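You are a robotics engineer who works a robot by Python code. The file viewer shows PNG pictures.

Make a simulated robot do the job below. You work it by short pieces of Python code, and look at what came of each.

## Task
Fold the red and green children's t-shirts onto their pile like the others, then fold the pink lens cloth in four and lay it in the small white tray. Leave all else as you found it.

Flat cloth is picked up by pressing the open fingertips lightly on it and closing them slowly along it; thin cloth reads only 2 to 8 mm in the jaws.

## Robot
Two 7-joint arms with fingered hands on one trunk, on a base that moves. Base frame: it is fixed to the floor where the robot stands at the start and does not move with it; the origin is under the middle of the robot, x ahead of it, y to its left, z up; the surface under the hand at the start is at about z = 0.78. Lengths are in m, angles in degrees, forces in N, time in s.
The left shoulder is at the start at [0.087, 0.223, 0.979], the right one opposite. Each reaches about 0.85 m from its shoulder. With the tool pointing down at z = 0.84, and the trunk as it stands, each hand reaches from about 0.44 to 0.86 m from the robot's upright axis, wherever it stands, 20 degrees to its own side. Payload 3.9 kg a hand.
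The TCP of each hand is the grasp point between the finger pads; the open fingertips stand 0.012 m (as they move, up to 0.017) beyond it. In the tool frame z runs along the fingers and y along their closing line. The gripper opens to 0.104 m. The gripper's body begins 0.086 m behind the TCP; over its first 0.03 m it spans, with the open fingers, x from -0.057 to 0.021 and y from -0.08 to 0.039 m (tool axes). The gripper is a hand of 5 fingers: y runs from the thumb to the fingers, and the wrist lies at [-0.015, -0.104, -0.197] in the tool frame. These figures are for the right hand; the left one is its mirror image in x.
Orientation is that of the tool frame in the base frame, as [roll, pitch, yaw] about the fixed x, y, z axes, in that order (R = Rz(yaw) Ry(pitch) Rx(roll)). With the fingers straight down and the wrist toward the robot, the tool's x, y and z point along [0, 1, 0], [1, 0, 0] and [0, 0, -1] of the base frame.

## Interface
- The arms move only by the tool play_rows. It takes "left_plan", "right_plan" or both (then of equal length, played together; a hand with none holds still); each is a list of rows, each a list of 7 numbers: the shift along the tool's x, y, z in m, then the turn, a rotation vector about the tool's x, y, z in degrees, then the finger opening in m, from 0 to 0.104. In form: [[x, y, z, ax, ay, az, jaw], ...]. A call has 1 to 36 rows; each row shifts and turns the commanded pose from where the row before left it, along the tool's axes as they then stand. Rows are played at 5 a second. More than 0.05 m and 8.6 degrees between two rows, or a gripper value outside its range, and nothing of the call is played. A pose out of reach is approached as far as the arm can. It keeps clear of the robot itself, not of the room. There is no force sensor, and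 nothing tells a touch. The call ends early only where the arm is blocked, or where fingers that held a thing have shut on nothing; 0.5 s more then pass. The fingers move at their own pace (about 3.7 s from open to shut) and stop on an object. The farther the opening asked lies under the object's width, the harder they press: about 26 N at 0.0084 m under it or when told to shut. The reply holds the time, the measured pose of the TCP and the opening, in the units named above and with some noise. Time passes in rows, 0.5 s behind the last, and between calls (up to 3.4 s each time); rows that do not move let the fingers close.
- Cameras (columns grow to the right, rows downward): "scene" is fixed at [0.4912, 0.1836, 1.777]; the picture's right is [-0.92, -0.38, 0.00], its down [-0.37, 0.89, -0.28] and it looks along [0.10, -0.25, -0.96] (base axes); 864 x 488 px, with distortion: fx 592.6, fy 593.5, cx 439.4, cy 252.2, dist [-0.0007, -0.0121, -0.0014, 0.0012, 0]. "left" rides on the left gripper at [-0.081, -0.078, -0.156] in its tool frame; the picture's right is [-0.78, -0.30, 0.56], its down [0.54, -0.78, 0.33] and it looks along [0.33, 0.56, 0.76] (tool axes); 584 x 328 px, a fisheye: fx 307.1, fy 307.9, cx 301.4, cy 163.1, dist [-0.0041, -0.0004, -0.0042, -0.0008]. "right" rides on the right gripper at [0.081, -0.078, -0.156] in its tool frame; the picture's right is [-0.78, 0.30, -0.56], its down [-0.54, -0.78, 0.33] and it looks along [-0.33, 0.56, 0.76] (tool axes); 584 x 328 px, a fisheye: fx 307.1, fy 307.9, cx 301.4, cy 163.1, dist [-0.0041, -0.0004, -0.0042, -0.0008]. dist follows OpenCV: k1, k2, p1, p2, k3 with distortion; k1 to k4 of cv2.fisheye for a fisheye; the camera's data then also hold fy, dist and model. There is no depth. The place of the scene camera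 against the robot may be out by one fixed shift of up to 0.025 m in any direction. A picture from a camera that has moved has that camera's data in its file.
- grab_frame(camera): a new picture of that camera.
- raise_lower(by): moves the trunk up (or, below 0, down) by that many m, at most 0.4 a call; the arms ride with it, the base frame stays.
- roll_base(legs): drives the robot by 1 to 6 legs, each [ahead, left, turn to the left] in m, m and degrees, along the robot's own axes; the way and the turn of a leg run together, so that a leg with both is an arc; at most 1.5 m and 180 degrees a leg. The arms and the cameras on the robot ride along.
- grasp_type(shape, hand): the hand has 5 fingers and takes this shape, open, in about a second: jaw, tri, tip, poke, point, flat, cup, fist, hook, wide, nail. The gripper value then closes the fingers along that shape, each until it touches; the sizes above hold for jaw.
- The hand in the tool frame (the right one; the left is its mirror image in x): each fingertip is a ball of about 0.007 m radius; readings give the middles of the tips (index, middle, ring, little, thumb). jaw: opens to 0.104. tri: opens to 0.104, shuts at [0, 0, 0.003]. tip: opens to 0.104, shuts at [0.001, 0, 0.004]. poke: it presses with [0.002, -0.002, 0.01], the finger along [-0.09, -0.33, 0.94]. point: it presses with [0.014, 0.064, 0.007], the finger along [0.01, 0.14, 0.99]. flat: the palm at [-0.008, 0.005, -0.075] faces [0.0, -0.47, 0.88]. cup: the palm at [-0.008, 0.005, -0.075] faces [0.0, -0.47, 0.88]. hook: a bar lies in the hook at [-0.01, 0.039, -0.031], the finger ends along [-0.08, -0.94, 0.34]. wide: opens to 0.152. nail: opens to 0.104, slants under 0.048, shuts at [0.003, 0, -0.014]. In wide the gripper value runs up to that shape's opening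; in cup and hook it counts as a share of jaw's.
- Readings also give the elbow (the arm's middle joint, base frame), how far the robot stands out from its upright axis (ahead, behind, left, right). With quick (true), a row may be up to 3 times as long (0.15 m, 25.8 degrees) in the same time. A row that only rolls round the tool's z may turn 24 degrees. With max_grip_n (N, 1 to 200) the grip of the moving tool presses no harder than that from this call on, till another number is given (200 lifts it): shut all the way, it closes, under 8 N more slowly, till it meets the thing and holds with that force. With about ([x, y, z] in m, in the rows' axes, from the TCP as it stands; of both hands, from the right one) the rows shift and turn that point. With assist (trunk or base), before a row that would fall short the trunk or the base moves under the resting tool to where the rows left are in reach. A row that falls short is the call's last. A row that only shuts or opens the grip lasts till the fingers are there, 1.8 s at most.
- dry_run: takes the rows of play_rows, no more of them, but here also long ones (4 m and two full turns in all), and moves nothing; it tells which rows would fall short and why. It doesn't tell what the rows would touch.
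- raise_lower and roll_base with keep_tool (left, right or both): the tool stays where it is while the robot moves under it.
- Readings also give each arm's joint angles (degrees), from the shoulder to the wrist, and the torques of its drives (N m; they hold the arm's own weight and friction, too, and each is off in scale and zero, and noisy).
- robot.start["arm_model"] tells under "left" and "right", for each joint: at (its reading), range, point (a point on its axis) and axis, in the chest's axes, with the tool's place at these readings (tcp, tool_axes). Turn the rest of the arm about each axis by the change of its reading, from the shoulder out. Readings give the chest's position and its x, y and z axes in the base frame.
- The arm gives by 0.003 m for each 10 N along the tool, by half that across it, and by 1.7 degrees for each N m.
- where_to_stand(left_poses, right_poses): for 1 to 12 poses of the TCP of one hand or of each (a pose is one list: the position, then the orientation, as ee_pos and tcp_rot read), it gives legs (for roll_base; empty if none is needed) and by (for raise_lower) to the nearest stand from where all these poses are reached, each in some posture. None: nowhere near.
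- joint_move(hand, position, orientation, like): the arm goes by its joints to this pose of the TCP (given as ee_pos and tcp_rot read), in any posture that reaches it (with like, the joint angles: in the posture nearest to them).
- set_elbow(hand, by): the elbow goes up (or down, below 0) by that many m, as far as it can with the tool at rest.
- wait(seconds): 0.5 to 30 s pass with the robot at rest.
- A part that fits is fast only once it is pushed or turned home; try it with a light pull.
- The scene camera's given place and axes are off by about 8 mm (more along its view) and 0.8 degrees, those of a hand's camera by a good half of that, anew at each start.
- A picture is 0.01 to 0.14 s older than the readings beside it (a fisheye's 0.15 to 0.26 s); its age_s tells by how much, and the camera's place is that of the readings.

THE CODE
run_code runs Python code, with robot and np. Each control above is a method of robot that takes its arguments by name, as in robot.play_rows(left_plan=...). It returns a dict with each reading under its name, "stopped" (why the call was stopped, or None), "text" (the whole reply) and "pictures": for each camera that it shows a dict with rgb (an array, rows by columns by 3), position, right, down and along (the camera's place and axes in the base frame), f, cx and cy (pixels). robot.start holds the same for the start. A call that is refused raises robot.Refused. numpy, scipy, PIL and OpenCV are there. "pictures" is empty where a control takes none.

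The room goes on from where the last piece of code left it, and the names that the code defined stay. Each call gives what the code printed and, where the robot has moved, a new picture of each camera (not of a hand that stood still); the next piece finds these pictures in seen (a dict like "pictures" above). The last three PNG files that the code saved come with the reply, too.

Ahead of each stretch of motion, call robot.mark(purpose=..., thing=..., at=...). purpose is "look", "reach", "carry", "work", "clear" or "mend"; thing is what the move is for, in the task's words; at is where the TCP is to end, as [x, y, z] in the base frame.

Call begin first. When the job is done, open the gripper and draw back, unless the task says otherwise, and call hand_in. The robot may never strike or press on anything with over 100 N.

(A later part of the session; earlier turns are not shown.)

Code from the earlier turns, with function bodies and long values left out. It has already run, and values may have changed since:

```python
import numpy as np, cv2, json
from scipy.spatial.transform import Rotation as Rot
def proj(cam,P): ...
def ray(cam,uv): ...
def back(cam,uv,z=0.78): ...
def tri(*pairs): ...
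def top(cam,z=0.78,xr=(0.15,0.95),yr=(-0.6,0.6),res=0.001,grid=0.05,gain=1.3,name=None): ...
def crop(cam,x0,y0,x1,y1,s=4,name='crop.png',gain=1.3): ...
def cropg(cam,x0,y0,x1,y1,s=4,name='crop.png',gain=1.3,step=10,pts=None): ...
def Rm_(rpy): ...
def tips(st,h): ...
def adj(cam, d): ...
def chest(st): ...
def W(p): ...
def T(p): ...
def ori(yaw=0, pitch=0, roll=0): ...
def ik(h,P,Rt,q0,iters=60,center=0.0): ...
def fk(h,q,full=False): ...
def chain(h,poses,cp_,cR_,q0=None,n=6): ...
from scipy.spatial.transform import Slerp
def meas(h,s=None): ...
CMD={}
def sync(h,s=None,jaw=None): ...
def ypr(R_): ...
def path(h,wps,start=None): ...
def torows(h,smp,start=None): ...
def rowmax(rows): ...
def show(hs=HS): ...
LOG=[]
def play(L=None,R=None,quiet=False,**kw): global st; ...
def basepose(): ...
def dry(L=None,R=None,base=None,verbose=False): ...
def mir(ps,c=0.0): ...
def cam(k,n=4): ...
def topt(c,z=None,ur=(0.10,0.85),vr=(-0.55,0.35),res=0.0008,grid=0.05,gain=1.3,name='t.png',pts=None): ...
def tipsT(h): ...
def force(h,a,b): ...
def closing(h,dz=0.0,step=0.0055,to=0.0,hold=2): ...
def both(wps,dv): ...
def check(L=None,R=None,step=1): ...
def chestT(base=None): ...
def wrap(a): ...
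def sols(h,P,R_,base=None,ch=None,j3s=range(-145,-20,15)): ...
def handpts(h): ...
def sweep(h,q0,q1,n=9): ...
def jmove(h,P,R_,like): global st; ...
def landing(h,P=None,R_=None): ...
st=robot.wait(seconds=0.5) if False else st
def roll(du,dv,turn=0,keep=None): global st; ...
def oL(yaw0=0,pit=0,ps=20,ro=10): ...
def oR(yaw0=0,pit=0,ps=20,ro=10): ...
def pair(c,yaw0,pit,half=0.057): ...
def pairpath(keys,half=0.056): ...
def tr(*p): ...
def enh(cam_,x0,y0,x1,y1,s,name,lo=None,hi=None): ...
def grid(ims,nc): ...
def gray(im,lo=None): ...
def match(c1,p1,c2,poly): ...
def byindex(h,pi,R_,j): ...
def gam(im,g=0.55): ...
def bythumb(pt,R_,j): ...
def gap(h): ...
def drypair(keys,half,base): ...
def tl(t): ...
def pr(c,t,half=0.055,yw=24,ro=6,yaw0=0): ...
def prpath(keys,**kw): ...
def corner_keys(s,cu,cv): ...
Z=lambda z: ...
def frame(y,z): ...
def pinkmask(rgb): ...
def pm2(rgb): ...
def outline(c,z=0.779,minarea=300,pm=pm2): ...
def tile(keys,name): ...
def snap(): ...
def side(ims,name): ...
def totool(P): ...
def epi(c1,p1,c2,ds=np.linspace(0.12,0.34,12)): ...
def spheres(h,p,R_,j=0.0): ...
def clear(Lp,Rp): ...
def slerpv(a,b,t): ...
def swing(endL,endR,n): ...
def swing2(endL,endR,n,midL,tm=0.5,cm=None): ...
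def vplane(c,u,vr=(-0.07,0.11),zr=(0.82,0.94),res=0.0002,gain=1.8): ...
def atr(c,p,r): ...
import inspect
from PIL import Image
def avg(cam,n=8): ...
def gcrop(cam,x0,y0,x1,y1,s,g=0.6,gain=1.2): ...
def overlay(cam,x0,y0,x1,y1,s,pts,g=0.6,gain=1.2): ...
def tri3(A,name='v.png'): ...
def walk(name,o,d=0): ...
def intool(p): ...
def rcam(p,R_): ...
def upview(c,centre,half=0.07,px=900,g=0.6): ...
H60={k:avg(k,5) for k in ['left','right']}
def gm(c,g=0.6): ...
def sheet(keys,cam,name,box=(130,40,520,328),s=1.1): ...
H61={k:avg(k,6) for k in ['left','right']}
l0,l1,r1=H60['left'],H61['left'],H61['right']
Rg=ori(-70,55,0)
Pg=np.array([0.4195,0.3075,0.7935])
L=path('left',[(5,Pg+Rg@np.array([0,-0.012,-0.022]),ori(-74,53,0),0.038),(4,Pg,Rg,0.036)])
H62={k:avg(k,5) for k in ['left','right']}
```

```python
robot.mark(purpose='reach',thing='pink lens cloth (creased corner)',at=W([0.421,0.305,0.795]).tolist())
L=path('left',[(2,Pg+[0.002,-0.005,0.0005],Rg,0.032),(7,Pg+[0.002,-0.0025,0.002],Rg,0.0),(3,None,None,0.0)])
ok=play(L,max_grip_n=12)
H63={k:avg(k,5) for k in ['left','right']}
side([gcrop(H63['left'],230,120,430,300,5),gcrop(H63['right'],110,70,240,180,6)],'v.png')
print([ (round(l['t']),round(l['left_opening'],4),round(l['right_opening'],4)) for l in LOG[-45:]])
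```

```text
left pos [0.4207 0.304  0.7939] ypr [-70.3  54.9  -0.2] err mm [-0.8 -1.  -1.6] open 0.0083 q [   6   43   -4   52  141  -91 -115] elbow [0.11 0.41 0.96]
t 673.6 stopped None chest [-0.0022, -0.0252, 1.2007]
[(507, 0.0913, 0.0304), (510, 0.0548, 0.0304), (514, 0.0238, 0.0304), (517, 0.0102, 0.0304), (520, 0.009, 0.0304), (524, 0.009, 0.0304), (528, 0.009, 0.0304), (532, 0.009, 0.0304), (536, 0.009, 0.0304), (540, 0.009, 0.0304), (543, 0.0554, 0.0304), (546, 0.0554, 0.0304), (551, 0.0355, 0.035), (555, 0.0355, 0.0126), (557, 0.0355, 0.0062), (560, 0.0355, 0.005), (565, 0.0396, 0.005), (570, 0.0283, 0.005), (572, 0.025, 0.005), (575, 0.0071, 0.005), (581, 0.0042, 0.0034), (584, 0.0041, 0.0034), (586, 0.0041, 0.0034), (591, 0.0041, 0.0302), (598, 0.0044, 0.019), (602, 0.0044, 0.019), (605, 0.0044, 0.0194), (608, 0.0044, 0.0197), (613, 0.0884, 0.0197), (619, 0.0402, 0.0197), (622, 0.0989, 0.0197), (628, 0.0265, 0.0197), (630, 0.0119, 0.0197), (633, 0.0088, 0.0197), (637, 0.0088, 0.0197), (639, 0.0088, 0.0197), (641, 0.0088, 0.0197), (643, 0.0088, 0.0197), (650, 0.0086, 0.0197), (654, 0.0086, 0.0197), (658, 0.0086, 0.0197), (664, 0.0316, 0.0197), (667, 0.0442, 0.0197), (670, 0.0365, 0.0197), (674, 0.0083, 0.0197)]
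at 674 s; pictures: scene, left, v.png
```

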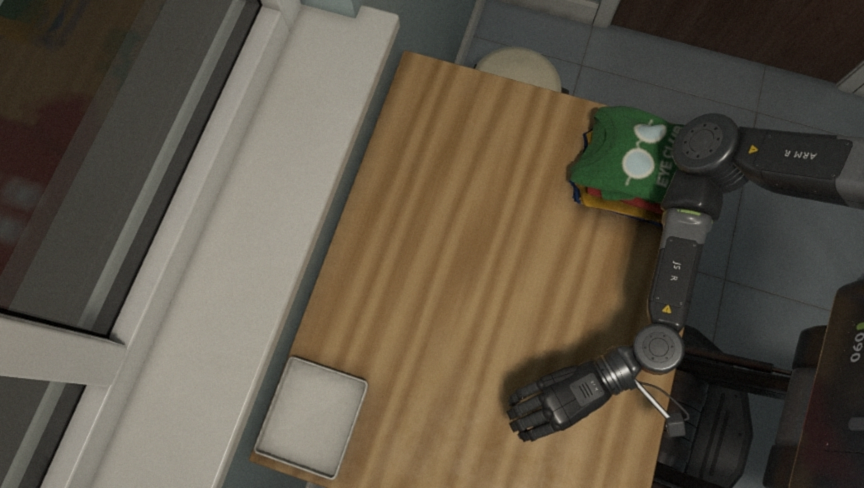

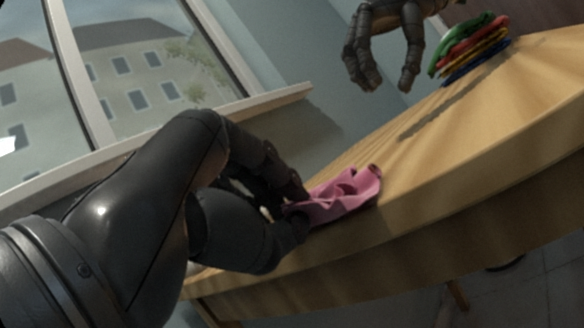

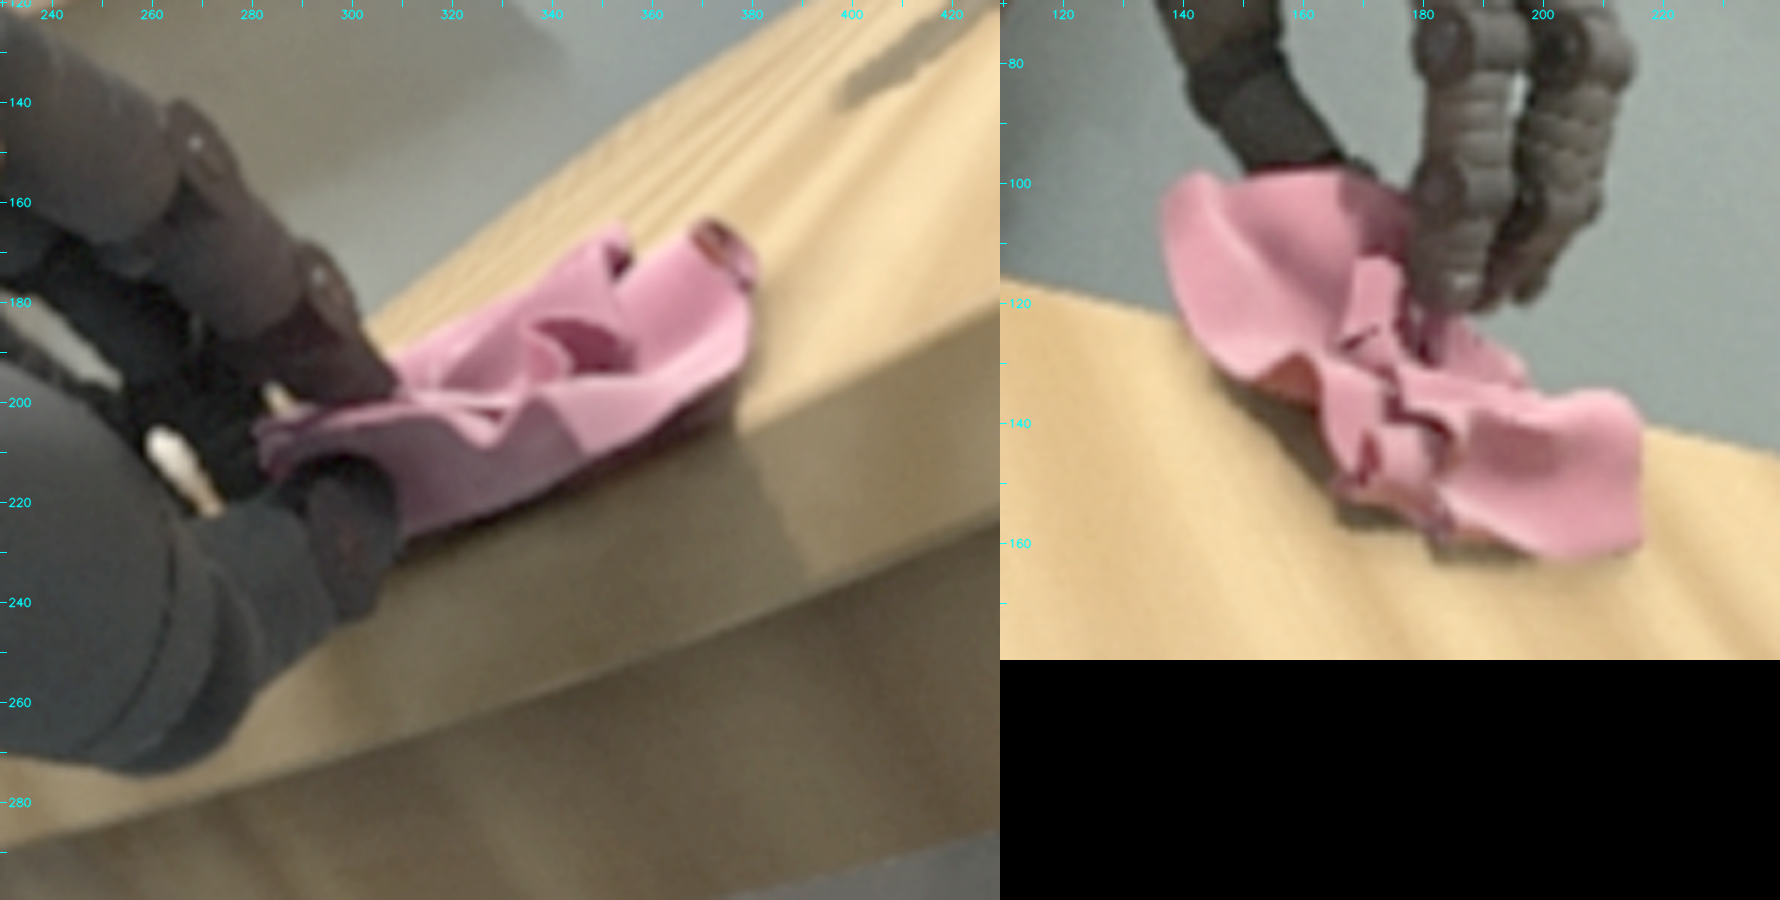

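```python
for l in LOG:
    if 555<l['t']<610 or l is LOG[-1]:
        o=[]
        for h in ('left','right'):
            p,R_=meas(h,l); o.append('%s %s z%s y%s el%s'%(h[0],np.round(p,3),np.round(R_[:,2],2),np.round(R_[:,1],2),np.round(T(l[h+'_elbow']),2)))
        print(round(l['t']),' | '.join(o), np.round(l['right_joint angles']))
print(st['text'])
r=robot.dry_run(right_plan=torows('right',[[np.array([0.45,0.04,1.0]),ori(15,70,0),0.05]])); print({k:v for k,v in r.items() if k!='pictures'})
print(robot.start['arm_model']['right']['range'])
```

```text
557 l [0.47  0.291 0.885] z[ 0.   -0.04 -1.  ] y[ 0.2  -0.98  0.04] el[0.17 0.47 1.07] | r [0.467 0.112 0.791] z[ 0.    0.07 -1.  ] y[0.04 1.   0.07] el[ 0.3  -0.25  1.04] [ 61.  -2. -84.  60.  88. -47. -43.]
560 l [0.47  0.291 0.885] z[ 0.   -0.04 -1.  ] y[ 0.2  -0.98  0.04] el[0.17 0.47 1.07] | r [0.44  0.061 0.871] z[ 0.05  0.1  -0.99] y[0.4  0.91 0.11] el[ 0.3  -0.35  1.07] [ 66.  16. -85.  95.  58. -47.  11.]
565 l [0.47 0.21 0.87] z[ 0.21 -0.68 -0.7 ] y[ 0.22 -0.67  0.71] el[0.12 0.42 0.98] | r [0.46  0.041 0.961] z[ 0.08  0.08 -0.99] y[0.7  0.7  0.11] el[ 0.31 -0.35  1.1 ] [ 72.  16. -78. 105.  48. -65.  39.]
570 l [0.524 0.095 0.898] z[ 0.4  -0.89 -0.22] y[ 0.91  0.41 -0.01] el[0.12 0.43 0.98] | r [0.585 0.041 0.961] z[ 0.08  0.07 -0.99] y[0.7  0.7  0.11] el[ 0.33 -0.3   1.12] [ 76.   8. -76.  74.  61. -54.  16.]
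572 l [0.547 0.049 0.886] z[ 0.4  -0.89 -0.22] y[ 0.91  0.41 -0.01] el[0.15 0.39 0.96] | r [0.585 0.041 0.961] z[ 0.08  0.07 -0.99] y[0.7  0.7  0.11] el[ 0.33 -0.3   1.12] [ 76.   8. -76.  74.  61. -55.  16.]
575 l [0.549 0.037 0.882] z[ 0.4  -0.89 -0.22] y[ 0.91  0.41 -0.01] el[0.16 0.38 0.95] | r [0.585 0.04  0.961] z[ 0.08  0.07 -0.99] y[0.7  0.7  0.11] el[ 0.33 -0.3   1.12] [ 76.   8. -76.  74.  61. -55.  16.]
581 l [0.519 0.069 0.916] z[ 0.09 -0.16 -0.98] y[ 0.89 -0.44  0.16] el[0.3  0.41 1.21] | r [ 0.521 -0.029  0.916] z[ 0.1   0.15 -0.98] y[0.89 0.43 0.16] el[ 0.28 -0.39  1.06] [ 64.  24. -75. 101.  37. -60.  49.]
584 l [0.55  0.071 0.906] z[ 0.65 -0.16 -0.74] y[ 0.62 -0.44  0.65] el[0.27 0.42 1.11] | r [ 0.551 -0.03   0.906] z[ 0.66  0.16 -0.74] y[0.62 0.44 0.65] el[ 0.22 -0.39  0.99] [ 46.  25. -74. 102. -21. -44.  63.]
586 l [0.529 0.049 0.965] z[ 0.21 -0.19 -0.96] y[ 0.85 -0.44  0.28] el[0.3  0.41 1.21] | r [ 0.531 -0.049  0.966] z[ 0.22  0.18 -0.96] y[0.85 0.44 0.28] el[ 0.28 -0.42  1.08] [ 67.  29. -74. 107.  35. -58.  50.]
591 l [0.53  0.048 0.965] z[ 0.22 -0.19 -0.96] y[ 0.85 -0.44  0.28] el[0.3  0.41 1.21] | r [ 0.491 -0.119  0.885] z[ 0.41  0.58 -0.71] y[0.41 0.58 0.71] el[ 0.18 -0.5   1.06] [ 54.  49. -86.  98.  34.  13.  27.]
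598 l [0.534 0.084 0.797] z[-0.14  0.02 -0.99] y[ 0.92 -0.38 -0.14] el[0.34 0.35 1.18] | r [ 0.5  -0.22  0.9 ] z[ 0.06  0.13 -0.99] y[0.37 0.92 0.14] el[ 0.26 -0.46  1.28] [ 112.   35. -147.   91.    4.   25.   83.]
602 l [0.534 0.085 0.796] z[-0.14  0.02 -0.99] y[ 0.92 -0.38 -0.14] el[0.34 0.35 1.18] | r [0.497 0.014 0.815] z[ 0.2   0.43 -0.88] y[0.37 0.8  0.47] el[ 0.29 -0.39  1.08] [  69.   24. -106.   83.    0.    3.   69.]
605 l [0.533 0.085 0.796] z[-0.14  0.02 -0.99] y[ 0.92 -0.38 -0.14] el[0.34 0.35 1.18] | r [ 0.48  -0.008  0.8  ] z[ 0.2   0.43 -0.88] y[0.37 0.8  0.47] el[ 0.27 -0.41  1.06] [  65.   28. -104.   86.   -2.    3.   66.]
608 l [0.534 0.084 0.797] z[-0.14  0.02 -0.99] y[ 0.92 -0.38 -0.14] el[0.34 0.35 1.18] | r [ 0.459 -0.044  0.832] z[ 0.2   0.43 -0.88] y[0.37 0.8  0.47] el[ 0.26 -0.45  1.09] [  70.   36. -106.   97.   -0.    2.   67.]
674 l [0.421 0.304 0.794] z[ 0.27 -0.77 -0.58] y[ 0.2  -0.54  0.82] el[0.11 0.41 0.96] | r [0.381 0.11  0.845] z[ 0.44  0.43 -0.79] y[0.55 0.56 0.62] el[ 0.24 -0.35  0.98] [ 48.  16. -98. 107. -30. -46.  83.]
t: 673.6
left_ee_pos: [0.3926, 0.3395, 0.7939]
left_tcp_rot: [125.1, 0.2, 24.7]
left_opening: 0.0083
left_shape: jaw
left_fingertips: [[-0.0056, 0.0103, 0.0033], [0.012, 0.01, 0.0018], [0.0278, 0.0082, 0.0012], [0.0429, 0.01, -0.0122], [0.0011, -0.0019, 0.0005]]
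left_joint angles: [5.9, 43.2, -4.0, 52.0, 140.8, -90.9, -114.8]
left_joint torques: [5.67, 14.86, 3.15, 3.44, 1.0, -0.68, 0.03]
left_elbow: [0.076, 0.419, 0.963]
right_ee_pos: [0.3699, 0.1431, 0.8447]
right_tcp_rot: [142.0, 0.4, 140.0]
right_opening: 0.0197
right_shape: jaw
right_fingertips: [[0.0058, 0.0176, 0.0041], [-0.0111, 0.0172, 0.0042], [-0.0271, 0.0173, -0.0001], [-0.0436, 0.0204, -0.0121], [0.0, -0.0182, 0.0027]]
right_joint angles: [47.9, 16.4, -98.4, 107.0, -30.5, -46.4, 82.6]
right_joint torques: [12.84, -2.55, 8.09, 4.03, -1.07, 0.17, -0.13]
right_elbow: [0.268, -0.324, 0.978]
left joints allow a turn about the tool's z of: [70.0, -110.0]
trunk travel left (down, up): [-0.316, 0.076]
robot x, y, heading: [0.0207, -0.0291, 0.1]
stands out: [0.42, 0.36, 0.63, 0.35]
chest position: [-0.0022, -0.0252, 1.2007]
chest axes: [[0.9997, 0.0011, -0.0226], [-0.0011, 1.0, -0.0019], [0.0226, 0.002, 0.9997]]
{'stopped': None, 'text': 'every row is in reach\nright fingertips at the last pose, as now bent (base frame): [[0.452, 0.089, 1.015], [0.458, 0.073, 1.015], [0.46, 0.056, 1.017], [0.455, 0.038, 1.023], [0.442, 0.078, 0.982]]', 'every row is in reach': '', 'right fingertips at the last pose, as now bent (base frame)': [[0.452, 0.089, 1.015], [0.458, 0.073, 1.015], [0.46, 0.056, 1.017], [0.455, 0.038, 1.023], [0.442, 0.078, 0.982]]}
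[[-66.0, 170.0], [-23.0, 147.0], [-147.0, 147.0], [2.0, 144.0], [-164.0, 164.0], [-115.0, 115.0], [-172.0, 172.0]]
at 674 s; pictures: scene
```

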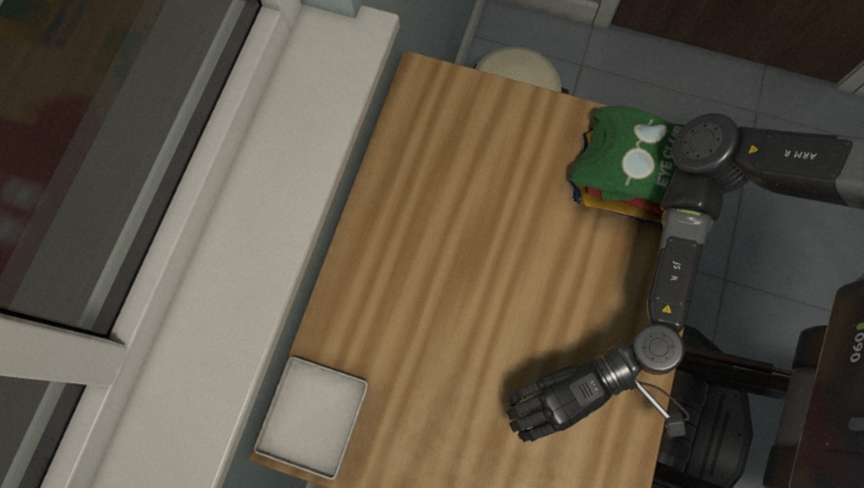

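```python
robot.mark(purpose='work',thing='pink lens cloth: hold it up to smooth it',at=W([0.50,0.11,0.90]).tolist())
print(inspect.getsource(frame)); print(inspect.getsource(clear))
zL=np.array([0.30,-0.90,-0.33]); yL=np.array([0.95,0.316,0])
RF=frame(yL,zL)
Rm=Slerp([0,1],Rot.from_matrix([CMD['left'][1],RF]))
L=path('left',[(4,[0.426,0.285,0.83],Rm(0.05).as_matrix(),None),(6,[0.46,0.21,0.88],Rm(0.5).as_matrix(),None),(7,[0.50,0.11,0.90],RF,None)])
R=path('right',[(5,[0.42,0.04,0.89],ori(46,25,0),0.03),(12,[0.53,0.01,0.975],ori(50,3,0),0.045)])
print(rowmax(torows('left',L)),rowmax(torows('right',R)))
print([round(float(np.min(clear(L[i],R[i])))) for i in range(0,17,2)])
check(L,R)
```

```text
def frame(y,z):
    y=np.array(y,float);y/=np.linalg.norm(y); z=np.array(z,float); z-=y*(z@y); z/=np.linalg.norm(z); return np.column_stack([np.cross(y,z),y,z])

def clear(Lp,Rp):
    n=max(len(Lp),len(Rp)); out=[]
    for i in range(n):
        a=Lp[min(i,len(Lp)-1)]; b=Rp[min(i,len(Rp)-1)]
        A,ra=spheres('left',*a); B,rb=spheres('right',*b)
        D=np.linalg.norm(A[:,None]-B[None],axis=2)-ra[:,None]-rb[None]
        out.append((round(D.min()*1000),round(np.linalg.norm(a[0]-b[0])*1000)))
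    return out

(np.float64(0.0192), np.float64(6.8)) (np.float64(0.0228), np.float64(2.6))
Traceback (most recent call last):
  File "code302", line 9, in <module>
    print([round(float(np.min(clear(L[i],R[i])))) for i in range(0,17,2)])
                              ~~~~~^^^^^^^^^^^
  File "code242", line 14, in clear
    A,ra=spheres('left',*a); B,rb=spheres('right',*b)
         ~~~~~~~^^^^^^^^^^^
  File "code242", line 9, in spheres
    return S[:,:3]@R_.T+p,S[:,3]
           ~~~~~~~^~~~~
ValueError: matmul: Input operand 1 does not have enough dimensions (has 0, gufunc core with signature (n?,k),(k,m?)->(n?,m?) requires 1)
at 674 s; pictures: none, as the robot has not moved
```

```python
cl=clear(L,R); print(cl)
if min(c[0] for c in cl)>10 and check(L,R):
    ok=play(L,R,max_grip_n=12)
H64={k:avg(k,5) for k in ['scene','left','right']}
pL,RL=meas('left'); cc=pL+RL@np.array([-0.01,0.015,0.03])
side([upview(H64['right'],cc),upview(H64['left'],cc)],'v.png')
```

```text
[(171, 210), (179, 219), (189, 230), (198, 239), (198, 241), (190, 233), (181, 224), (171, 214), (161, 204), (151, 195), (142, 185), (130, 173), (119, 161), (108, 149), (99, 139), (93, 132), (89, 129)]
dry: every row is in reach
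left pos [0.4999 0.1092 0.8986] ypr [ 18.6  -0.  -70.9] err mm [-0.1 -0.8 -1.4] open 0.007 q [ 17  61 -49 112 146  16 -12] elbow [0.14 0.46 1.04]
right pos [0.5314 0.0108 0.9745] ypr [49.9  3.2 -0.2] err mm [ 1.4  0.8 -0.5] open 0.0438 q [ 106   12 -117   88   88  -30   27] elbow [ 0.33 -0.33  1.28]
t 677.7 stopped None chest [-0.0013, -0.0257, 1.2016]
view dir [ 0.41  0.32 -0.85] right [ 0.62 -0.79  0.  ]
view dir [ 0.62 -0.53 -0.58] right [-0.65 -0.76  0.  ]
at 679 s; pictures: scene, right, left, v.png
```

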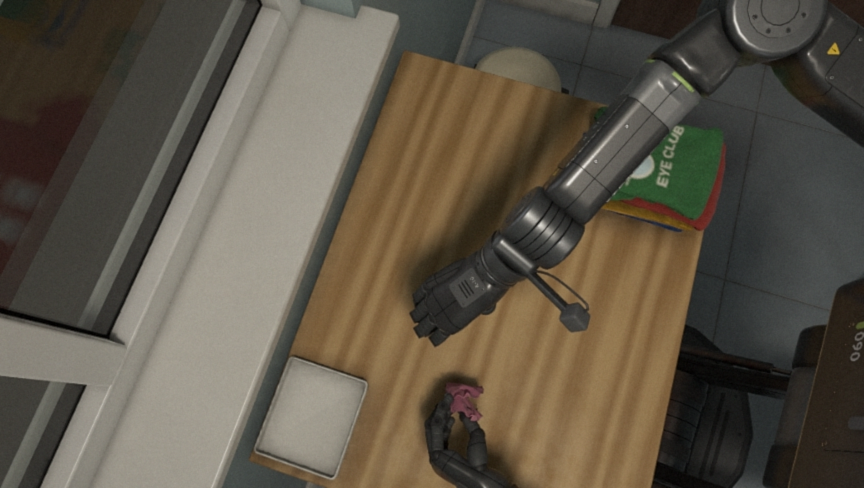

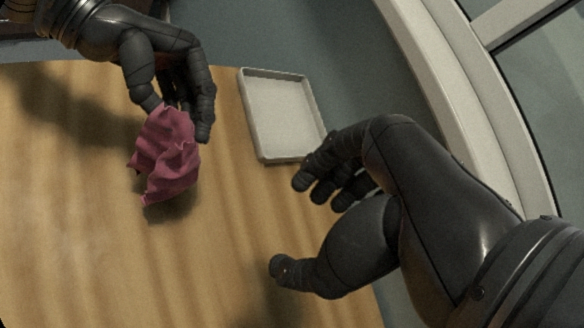

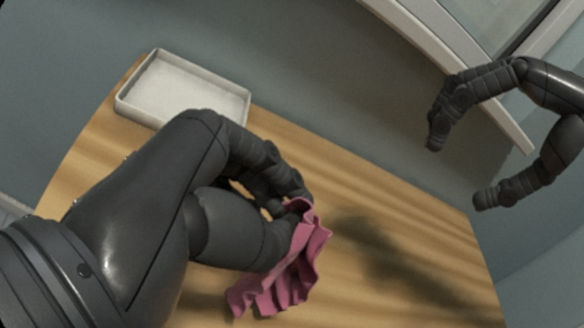

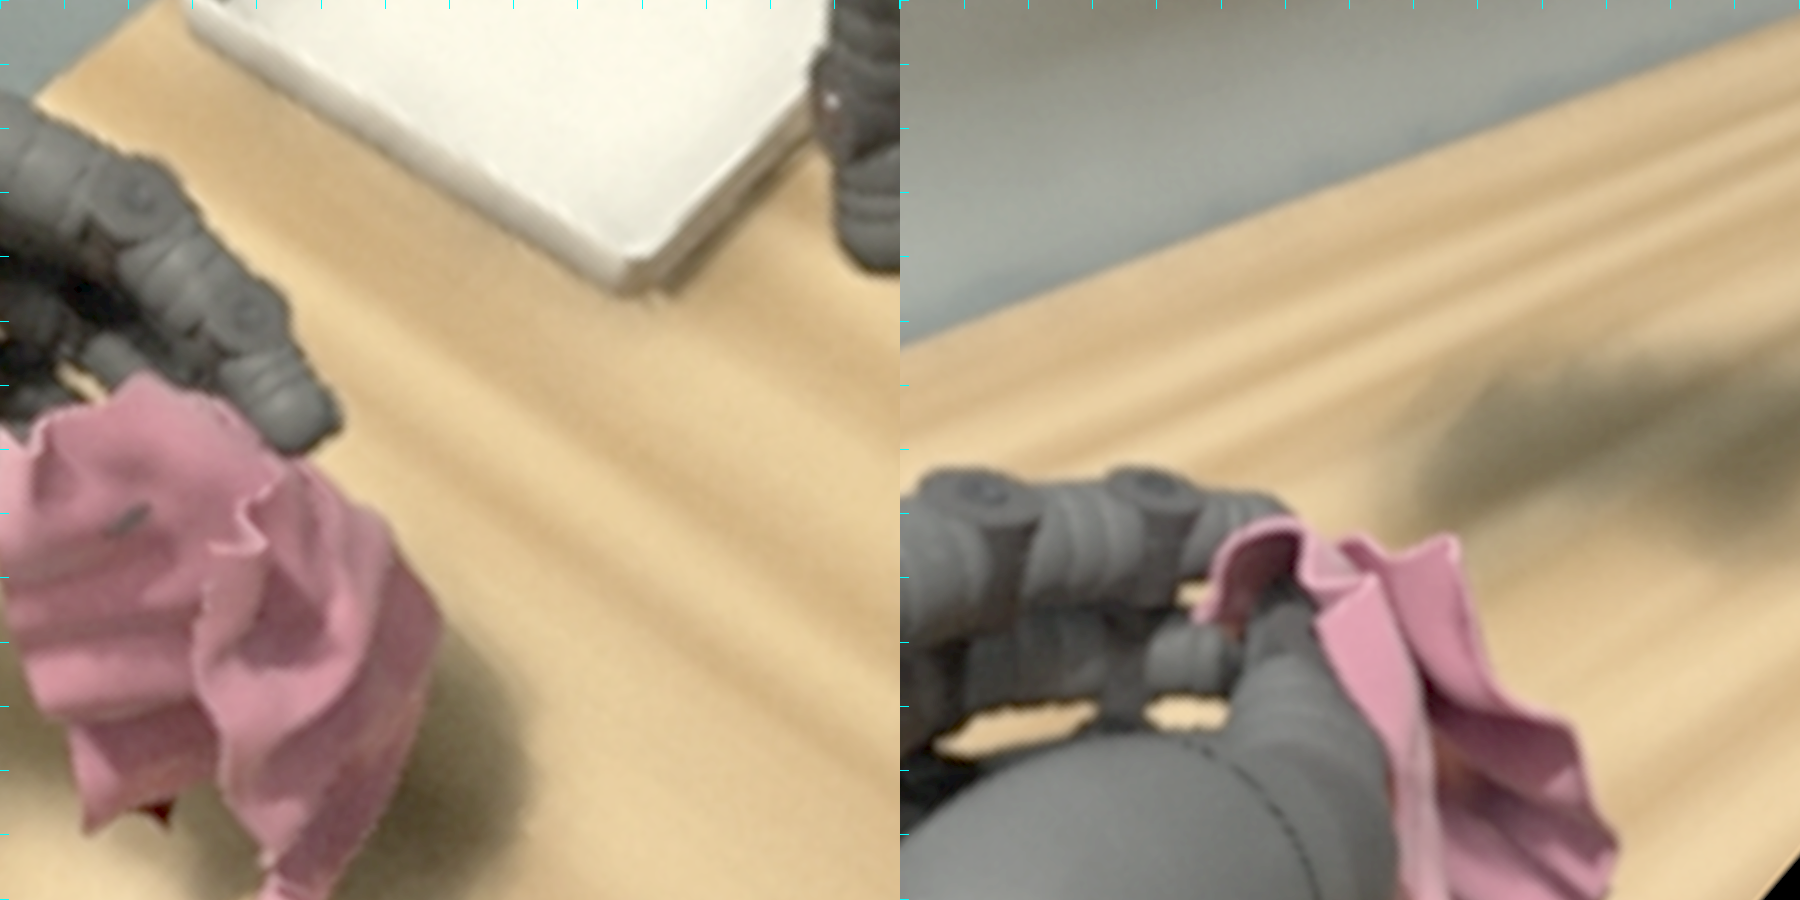

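```python
side([gcrop(H64['right'],110,80,230,220,7),gcrop(H64['left'],215,180,345,328,7)],'v.png')
Image.fromarray(gcrop(H64['scene'],425,370,505,450,9)).save('w.png')
```

```text
at 679 s; pictures: v.png, w.png
```

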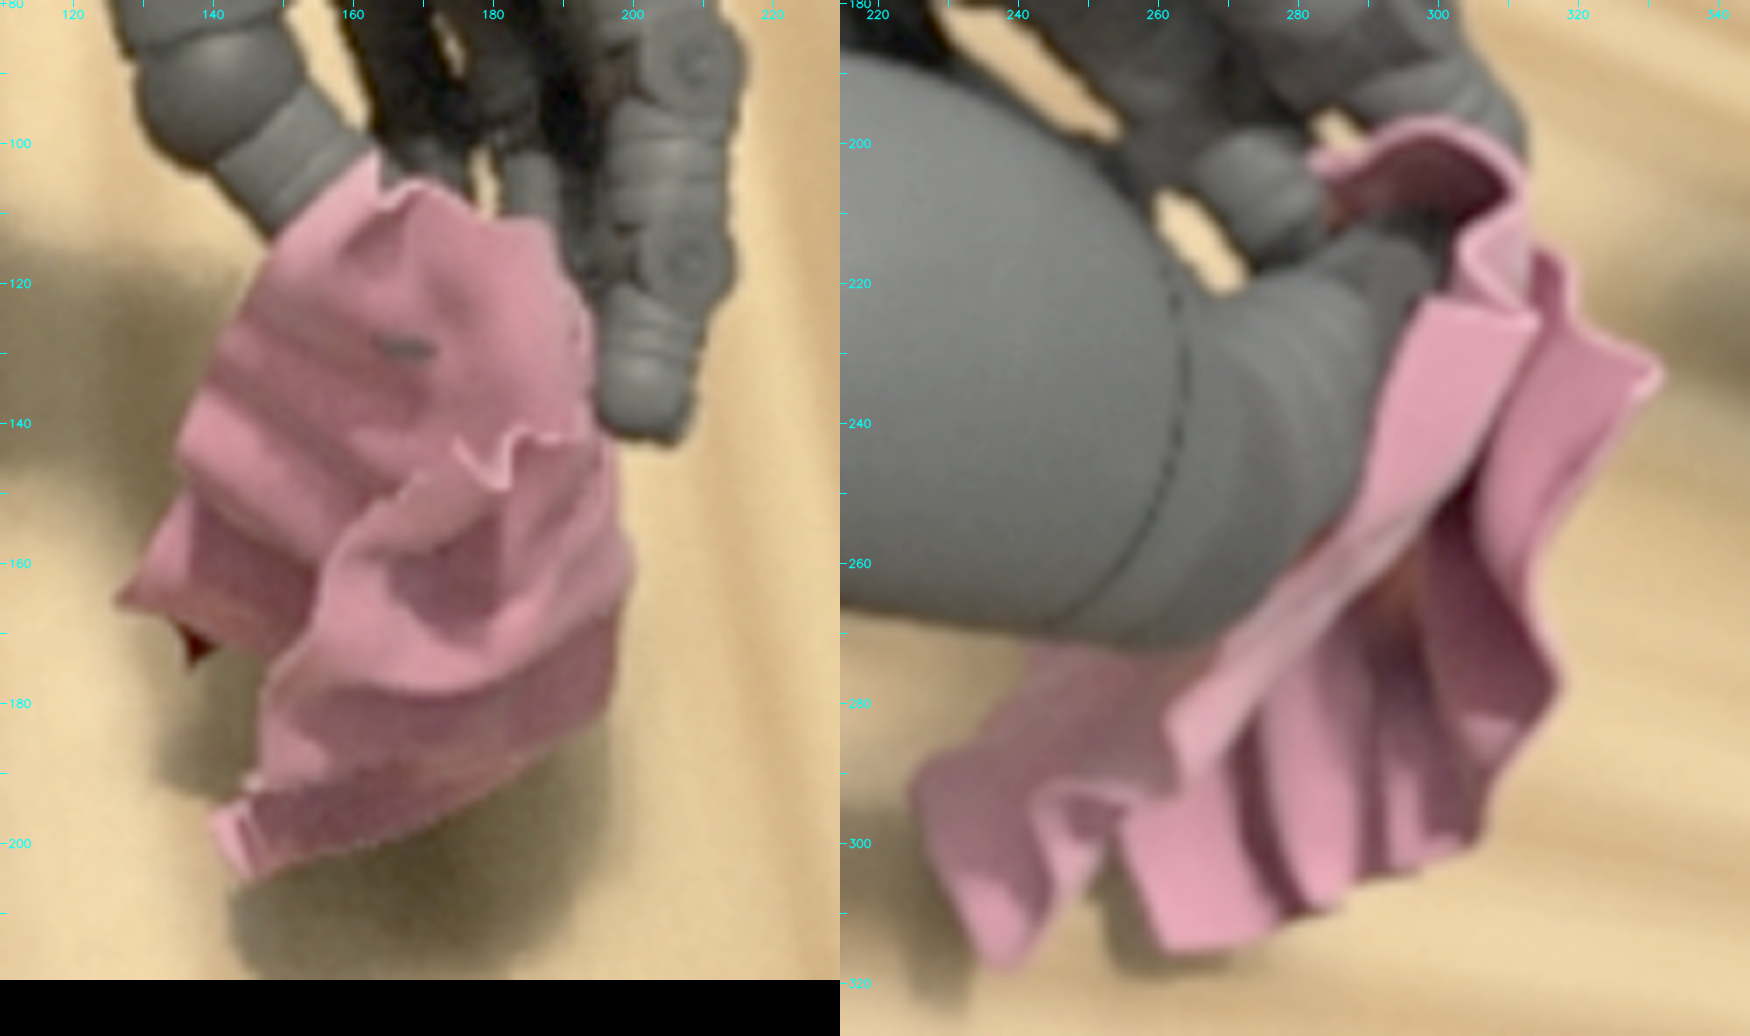

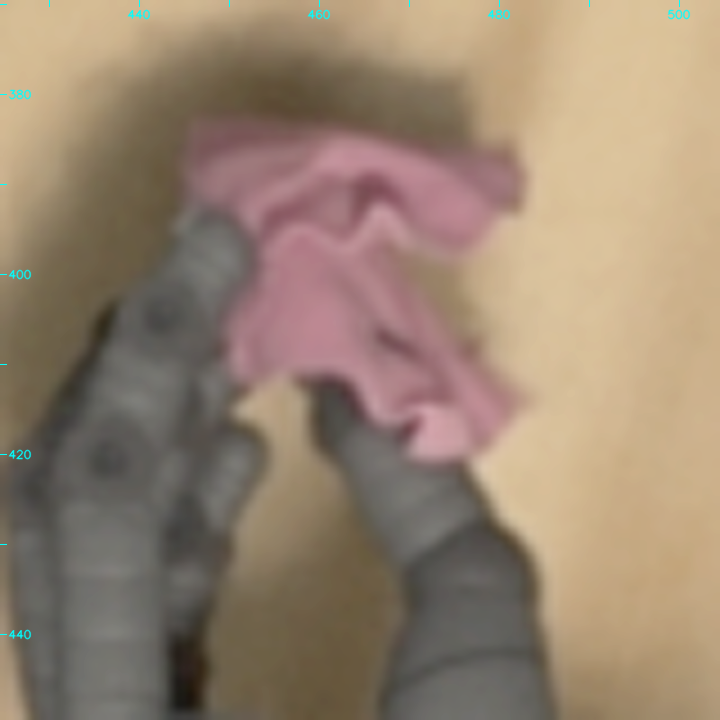

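```python
yw=np.radians(-20); yv=np.array([np.cos(yw),np.sin(yw),0]); lat=np.array([-np.sin(yw),np.cos(yw),0])
def RLf(a): a=np.radians(a); return frame(yv,-lat*np.sin(a)+np.array([0,0,-np.cos(a)]))
def RRf(a): a=np.radians(a); return frame(yv,lat*np.cos(a)+np.array([0,0,-np.sin(a)]))
PL=np.array([0.53,0.06,1.01])
L=path('left',[(6,[0.51,0.10,0.95],None,None),(12,PL,RLf(18),None)])
Rm=Slerp([0,1],Rot.from_matrix([CMD['left'][1],RLf(18)]))
L=path('left',[(7,[0.51,0.10,0.945],Rm(0.35).as_matrix(),None),(11,PL,RLf(18),None)])
Rm=Slerp([0,1],Rot.from_matrix([CMD['right'][1],RRf(18)]))
R=path('right',[(7,[0.50,-0.05,0.985],Rm(0.4).as_matrix(),0.06),(11,PL-lat*0.105+[0,0,-0.03],RRf(18),0.07)])
print(rowmax(torows('left',L)),rowmax(torows('right',R)))
cl=clear(L,R); print(cl)
if min(c[0] for c in cl)>15 and check(L,R):
    ok=play(L,R,max_grip_n=12)
H65={k:avg(k,5) for k in ['scene','left','right']}
pL,RL=meas('left'); cc=pL+np.array([0,0,-0.045])
side([upview(H65['right'],cc),upview(H65['left'],cc)],'v.png')
```

```text
(np.float64(0.0088), np.float64(3.8)) (np.float64(0.0129), np.float64(5.5))
[(91, 130), (95, 133), (99, 138), (105, 144), (110, 150), (115, 154), (117, 156), (114, 151), (110, 145), (105, 139), (100, 133), (96, 128), (92, 123), (89, 118), (86, 115), (85, 112), (86, 110), (87, 109)]
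dry: left hand would fall short: row 11, 12, 13, 14, 15, 16, 17, 18 (row 11: joint 3, 5 at its end (1 is at the shoulder); short by 0.007 m and 3.0 degrees; another posture of the arm reaches the last pose; with assist the robot looks for a place from which the row
view dir [ 0.28  0.36 -0.89] right [ 0.79 -0.61  0.  ]
view dir [ 0.5  -0.4  -0.77] right [-0.63 -0.78  0.  ]
at 679 s; pictures: scene, v.png
```

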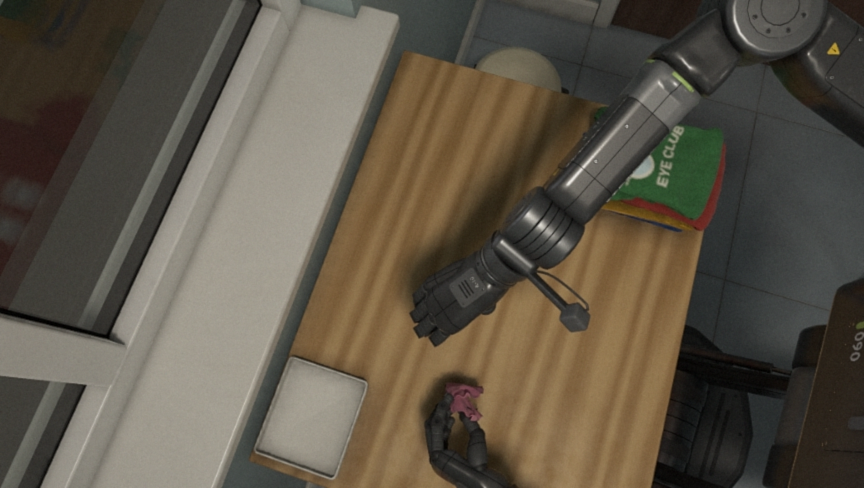

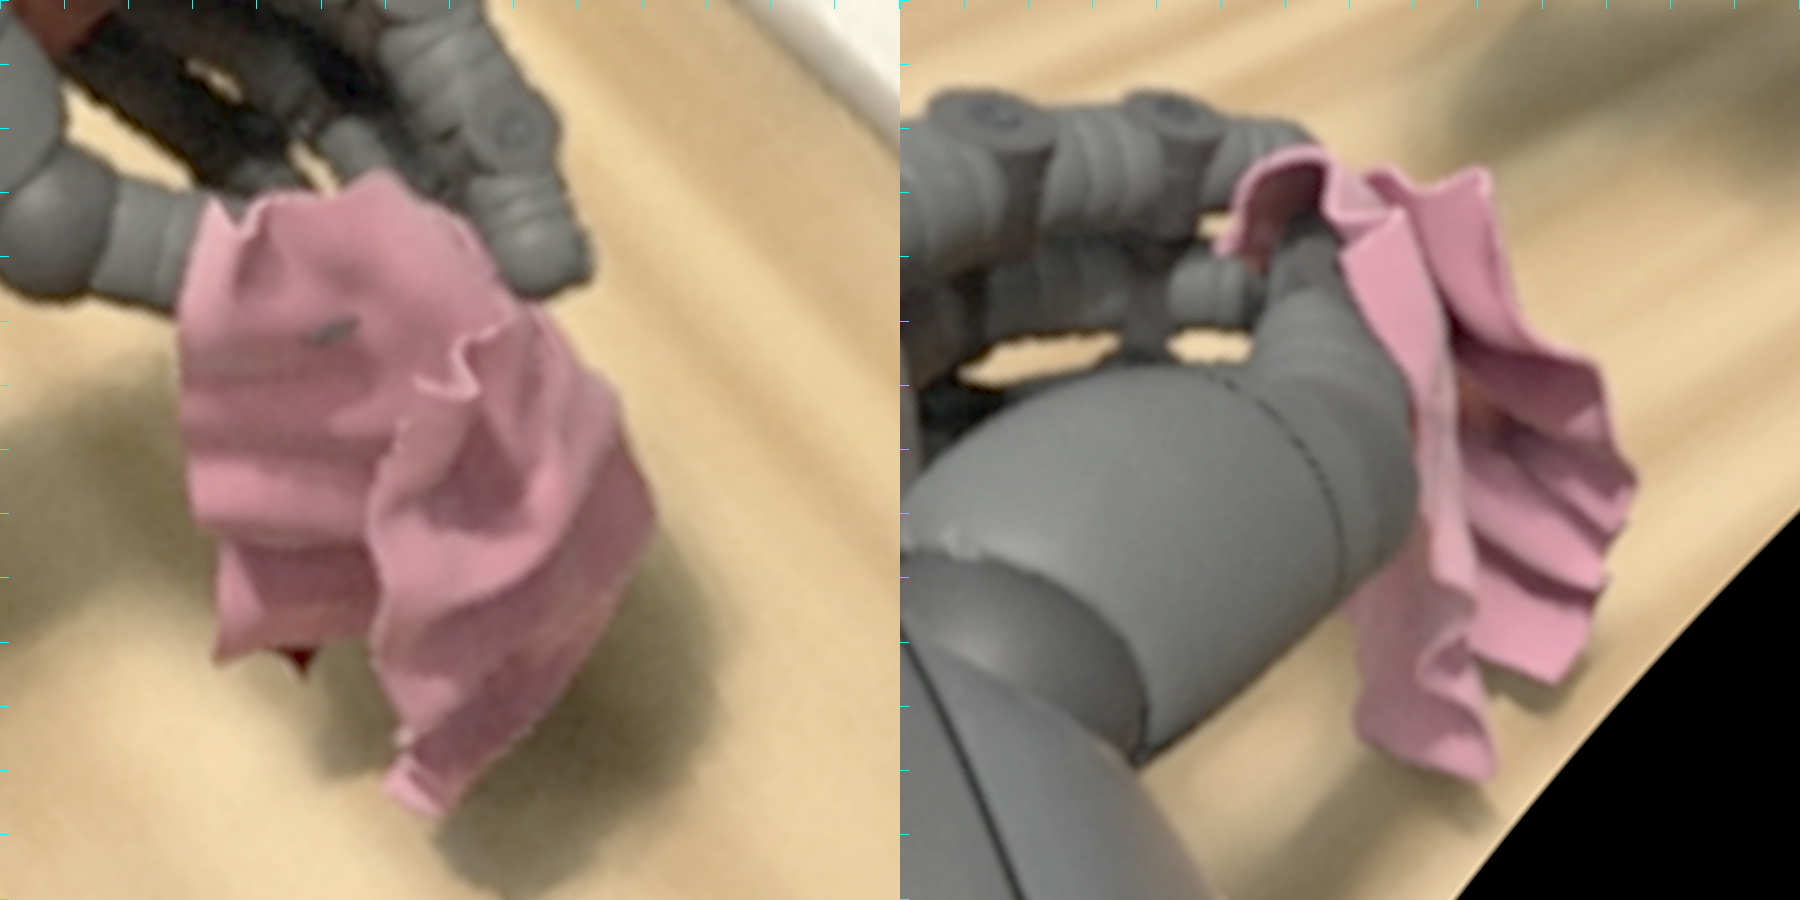

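```python
def rot_path(h,wps):
    # wps: list of (pos,R); rows chosen by angle and distance
    out=[];p0,R0,_=CMD[h]
    for p,R_ in wps:
        a=np.degrees(Rot.from_matrix(R0.T@R_).magnitude()); n=int(max(3,np.ceil(a/5.5),np.ceil(np.linalg.norm(np.array(p)-p0)/0.02)))
        out.append((n,p,R_,None)); p0=np.array(p);R0=R_
    return path(h,out)
for name,w in [('direct30',[(PL,RLf(30))]),('direct40',[(PL,RLf(40))]),('low18',[(PL-[0,0,0.06],RLf(18))]),
   ('via pitch',[([0.50,0.11,0.93],ori(-45,35,-15)),(PL,RLf(18))]),
   ('via pitch2',[([0.50,0.11,0.92],ori(-30,30,-25)),(PL,RLf(18))]),
   ('via pitch3',[([0.50,0.11,0.92],ori(-70,35,0)),([0.52,0.09,0.95],ori(-35,15,-10)),(PL,RLf(18))]),
   ]:
    print(name,end=' '); check(rot_path('left',w))
check(None,R)
```

```text
direct30 dry: left hand would fall short: row 9, 10 (row 9: joint 3, 5 at its end (1 is at the shoulder); short by 0.007 m and 3.0 degrees; another posture of the arm reaches the last pose; with assist the robot looks for a place from which the rows are in reach)
direct40 dry: every row is in reach
low18 dry: left hand would fall short: row 9, 10, 11, 12 (row 9: joint 3, 5 at its end (1 is at the shoulder); short by 0.006 m and 4.0 degrees; another posture of the arm reaches the last pose; with assist the robot looks for a place from which the rows are in reach)
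via pitch dry: every row is in reach
via pitch2 dry: left hand would fall short: row 13, 14, 15, 16 (row 13: joint 3, 5 at its end (1 is at the shoulder); short by 0.015 m and 3.0 degrees; another posture of the arm reaches the last pose; with assist the robot looks for a place from which the rows are in reach)
via pitch3 dry: every row is in reach
dry: every row is in reach
at 679 s; pictures: scene
```

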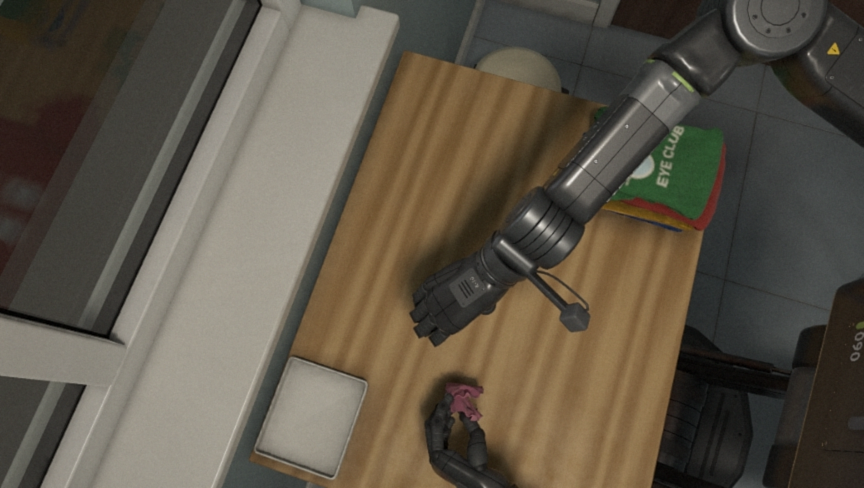

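```python
L=rot_path('left',[([0.50,0.115,0.93],ori(-45,35,-15)),(PL,RLf(18))])
n=len(L); print(n)
Rm=Slerp([0,1],Rot.from_matrix([CMD['right'][1],RRf(18)]))
R=path('right',[(8,[0.50,-0.05,0.985],Rm(0.4).as_matrix(),0.06),(n-8,PL-lat*0.105+[0,0,-0.03],RRf(18),0.07)])
print(rowmax(torows('left',L)),rowmax(torows('right',R)))
cl=clear(L,R); print(cl)
if min(c[0] for c in cl)>15 and check(L,R):
    ok=play(L,R,max_grip_n=12)
H65={k:avg(k,5) for k in ['scene','left','right']}
pL,RL=meas('left'); cc=pL+np.array([0,0,-0.045])
side([upview(H65['right'],cc),upview(H65['left'],cc)],'v.png')
```

```text
20
(np.float64(0.0189), np.float64(5.3)) (np.float64(0.0112), np.float64(4.8))
[(93, 131), (98, 137), (105, 144), (113, 152), (122, 161), (130, 168), (137, 175), (142, 178), (142, 177), (140, 175), (139, 174), (138, 171), (136, 169), (130, 161), (120, 149), (110, 137), (101, 125), (92, 116), (88, 111), (87, 109)]
dry: left hand would fall short: row 17, 18, 19, 20 (row 17: joint 3, 5 at its end (1 is at the shoulder); short by 0.01 m and 3.0 degrees; another posture of the arm reaches the last pose; with assist the robot looks for a place from which the rows are in reach)
view dir [ 0.28  0.36 -0.89] right [ 0.79 -0.61  0.  ]
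view dir [ 0.5  -0.4  -0.77] right [-0.63 -0.78  0.  ]
at 679 s; pictures: scene, v.png
```

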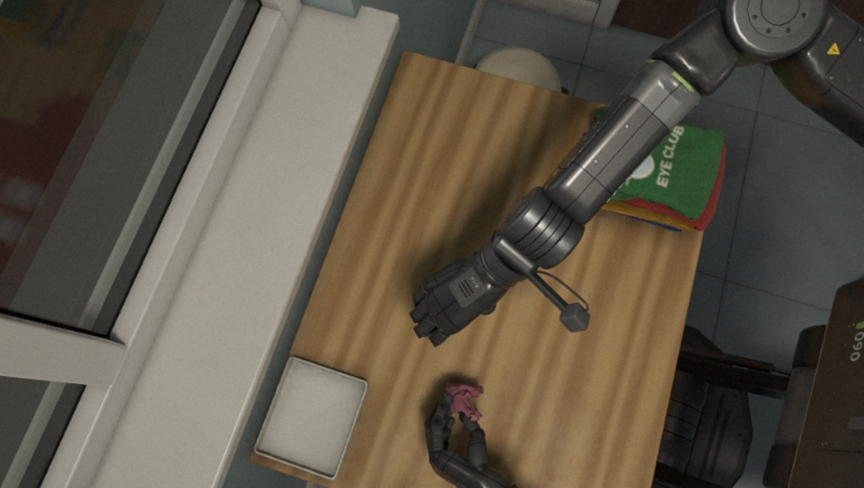

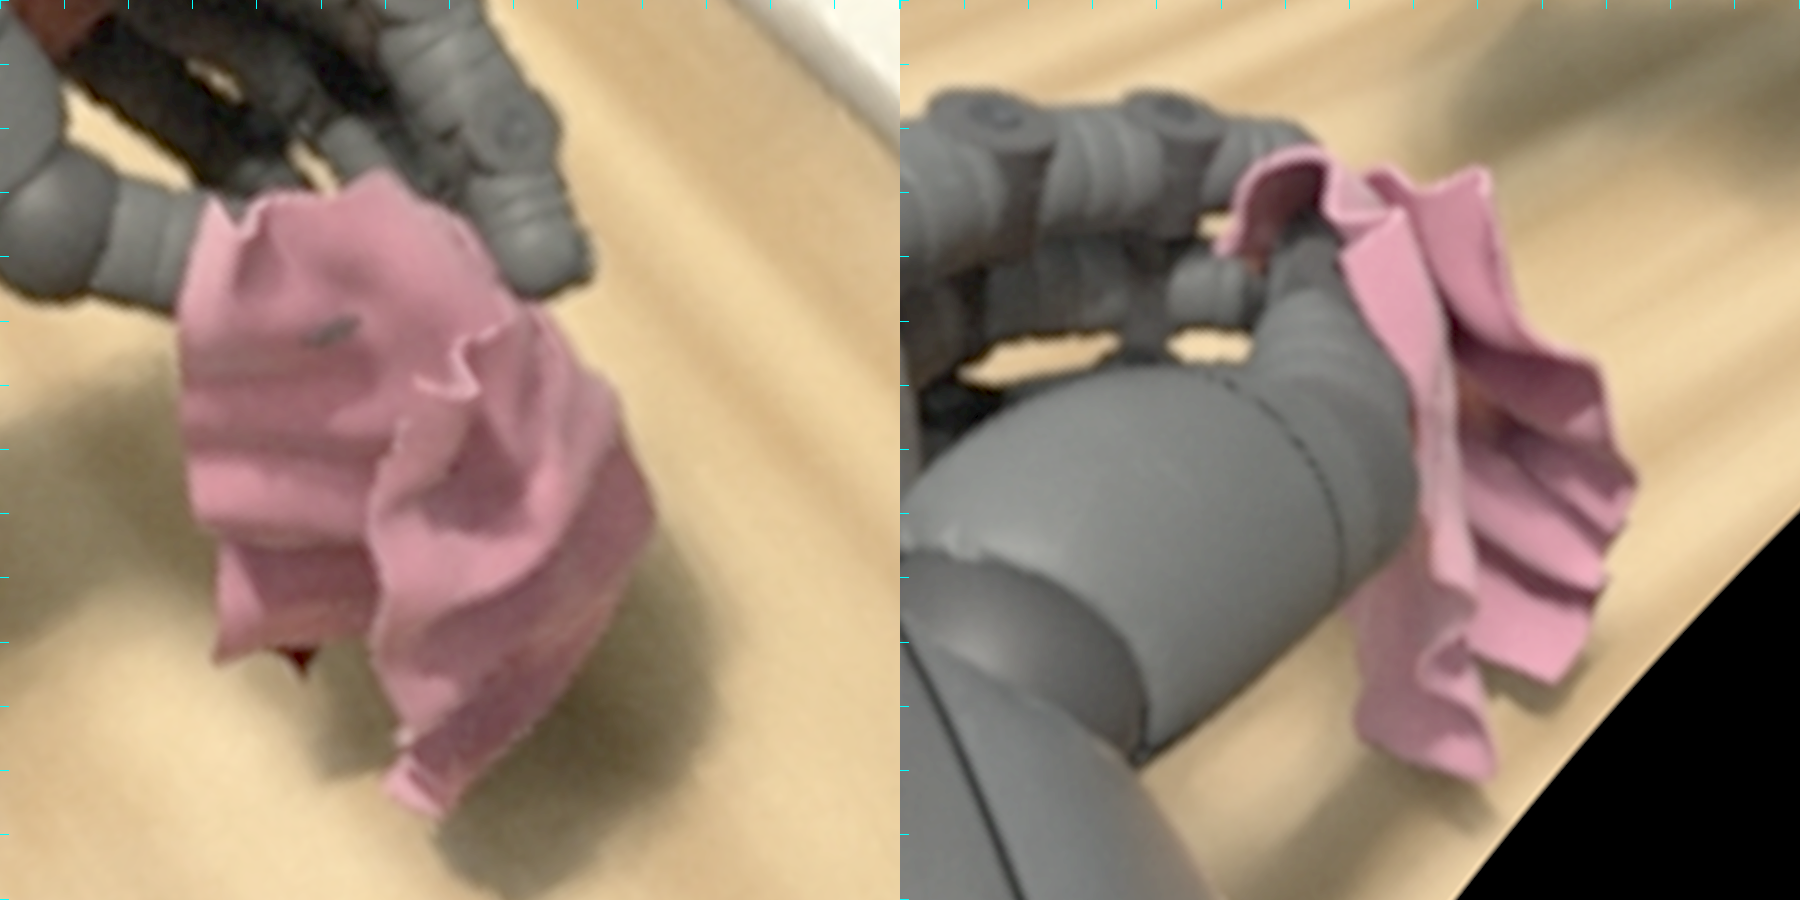

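```python
def mk(via):
    L=rot_path('left',[([0.50,0.12,0.925],ori(*via)),(PL,RLf(18))]); n=len(L)
    Rm=Slerp([0,1],Rot.from_matrix([CMD['right'][1],RRf(18)]))
    R=path('right',[(9,[0.50,-0.05,0.985],Rm(0.4).as_matrix(),0.06),(n-9,PL-lat*0.105+[0,0,-0.03],RRf(18),0.07)])
    return L,R
res={}
for via in [(-50,38,-8),(-58,40,-2),(-66,40,0)]:
    L,R=mk(via); print(via,len(L),end=' '); res[via]=check(L,R)
if res[(-58,40,-2)] and res[(-50,38,-8)]:
    L,R=mk((-58,40,-2)); cl=clear(L,R); print(min(c[0] for c in cl))
    if min(c[0] for c in cl)>15: ok=play(L,R,max_grip_n=12)
    H65={k:avg(k,5) for k in ['scene','left','right']}
    pL,RL=meas('left'); cc=pL+np.array([0,0,-0.045])
    side([upview(H65['right'],cc),upview(H65['left'],cc)],'v.png')
```

```text
(-50, 38, -8) 22 dry: every row is in reach
(-58, 40, -2) 26 dry: every row is in reach
(-66, 40, 0) 28 dry: every row is in reach
87
left pos [0.5307 0.059  1.0085] ypr [-19.9  -0.  -18.4] err mm [ 0.7 -1.  -1.5] open 0.0068 q [ 58  43 -46 108  62 -74  42] elbow [0.29 0.39 1.08]
right pos [ 0.4942 -0.0381  0.9804] ypr [-18.9   1.3  72.1] err mm [0.1 0.6 0.4] open 0.071 q [ 36  34 -60 117  -1 -39 128] elbow [ 0.17 -0.44  0.98]
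t 685.4 stopped None chest [-0.0012, -0.027, 1.2015]
view dir [ 0.55  0.67 -0.51] right [ 0.77 -0.63  0.  ]
view dir [ 0.35 -0.   -0.94] right [-0.01 -1.    0.  ]
at 686 s; pictures: scene, right, left, v.png
```

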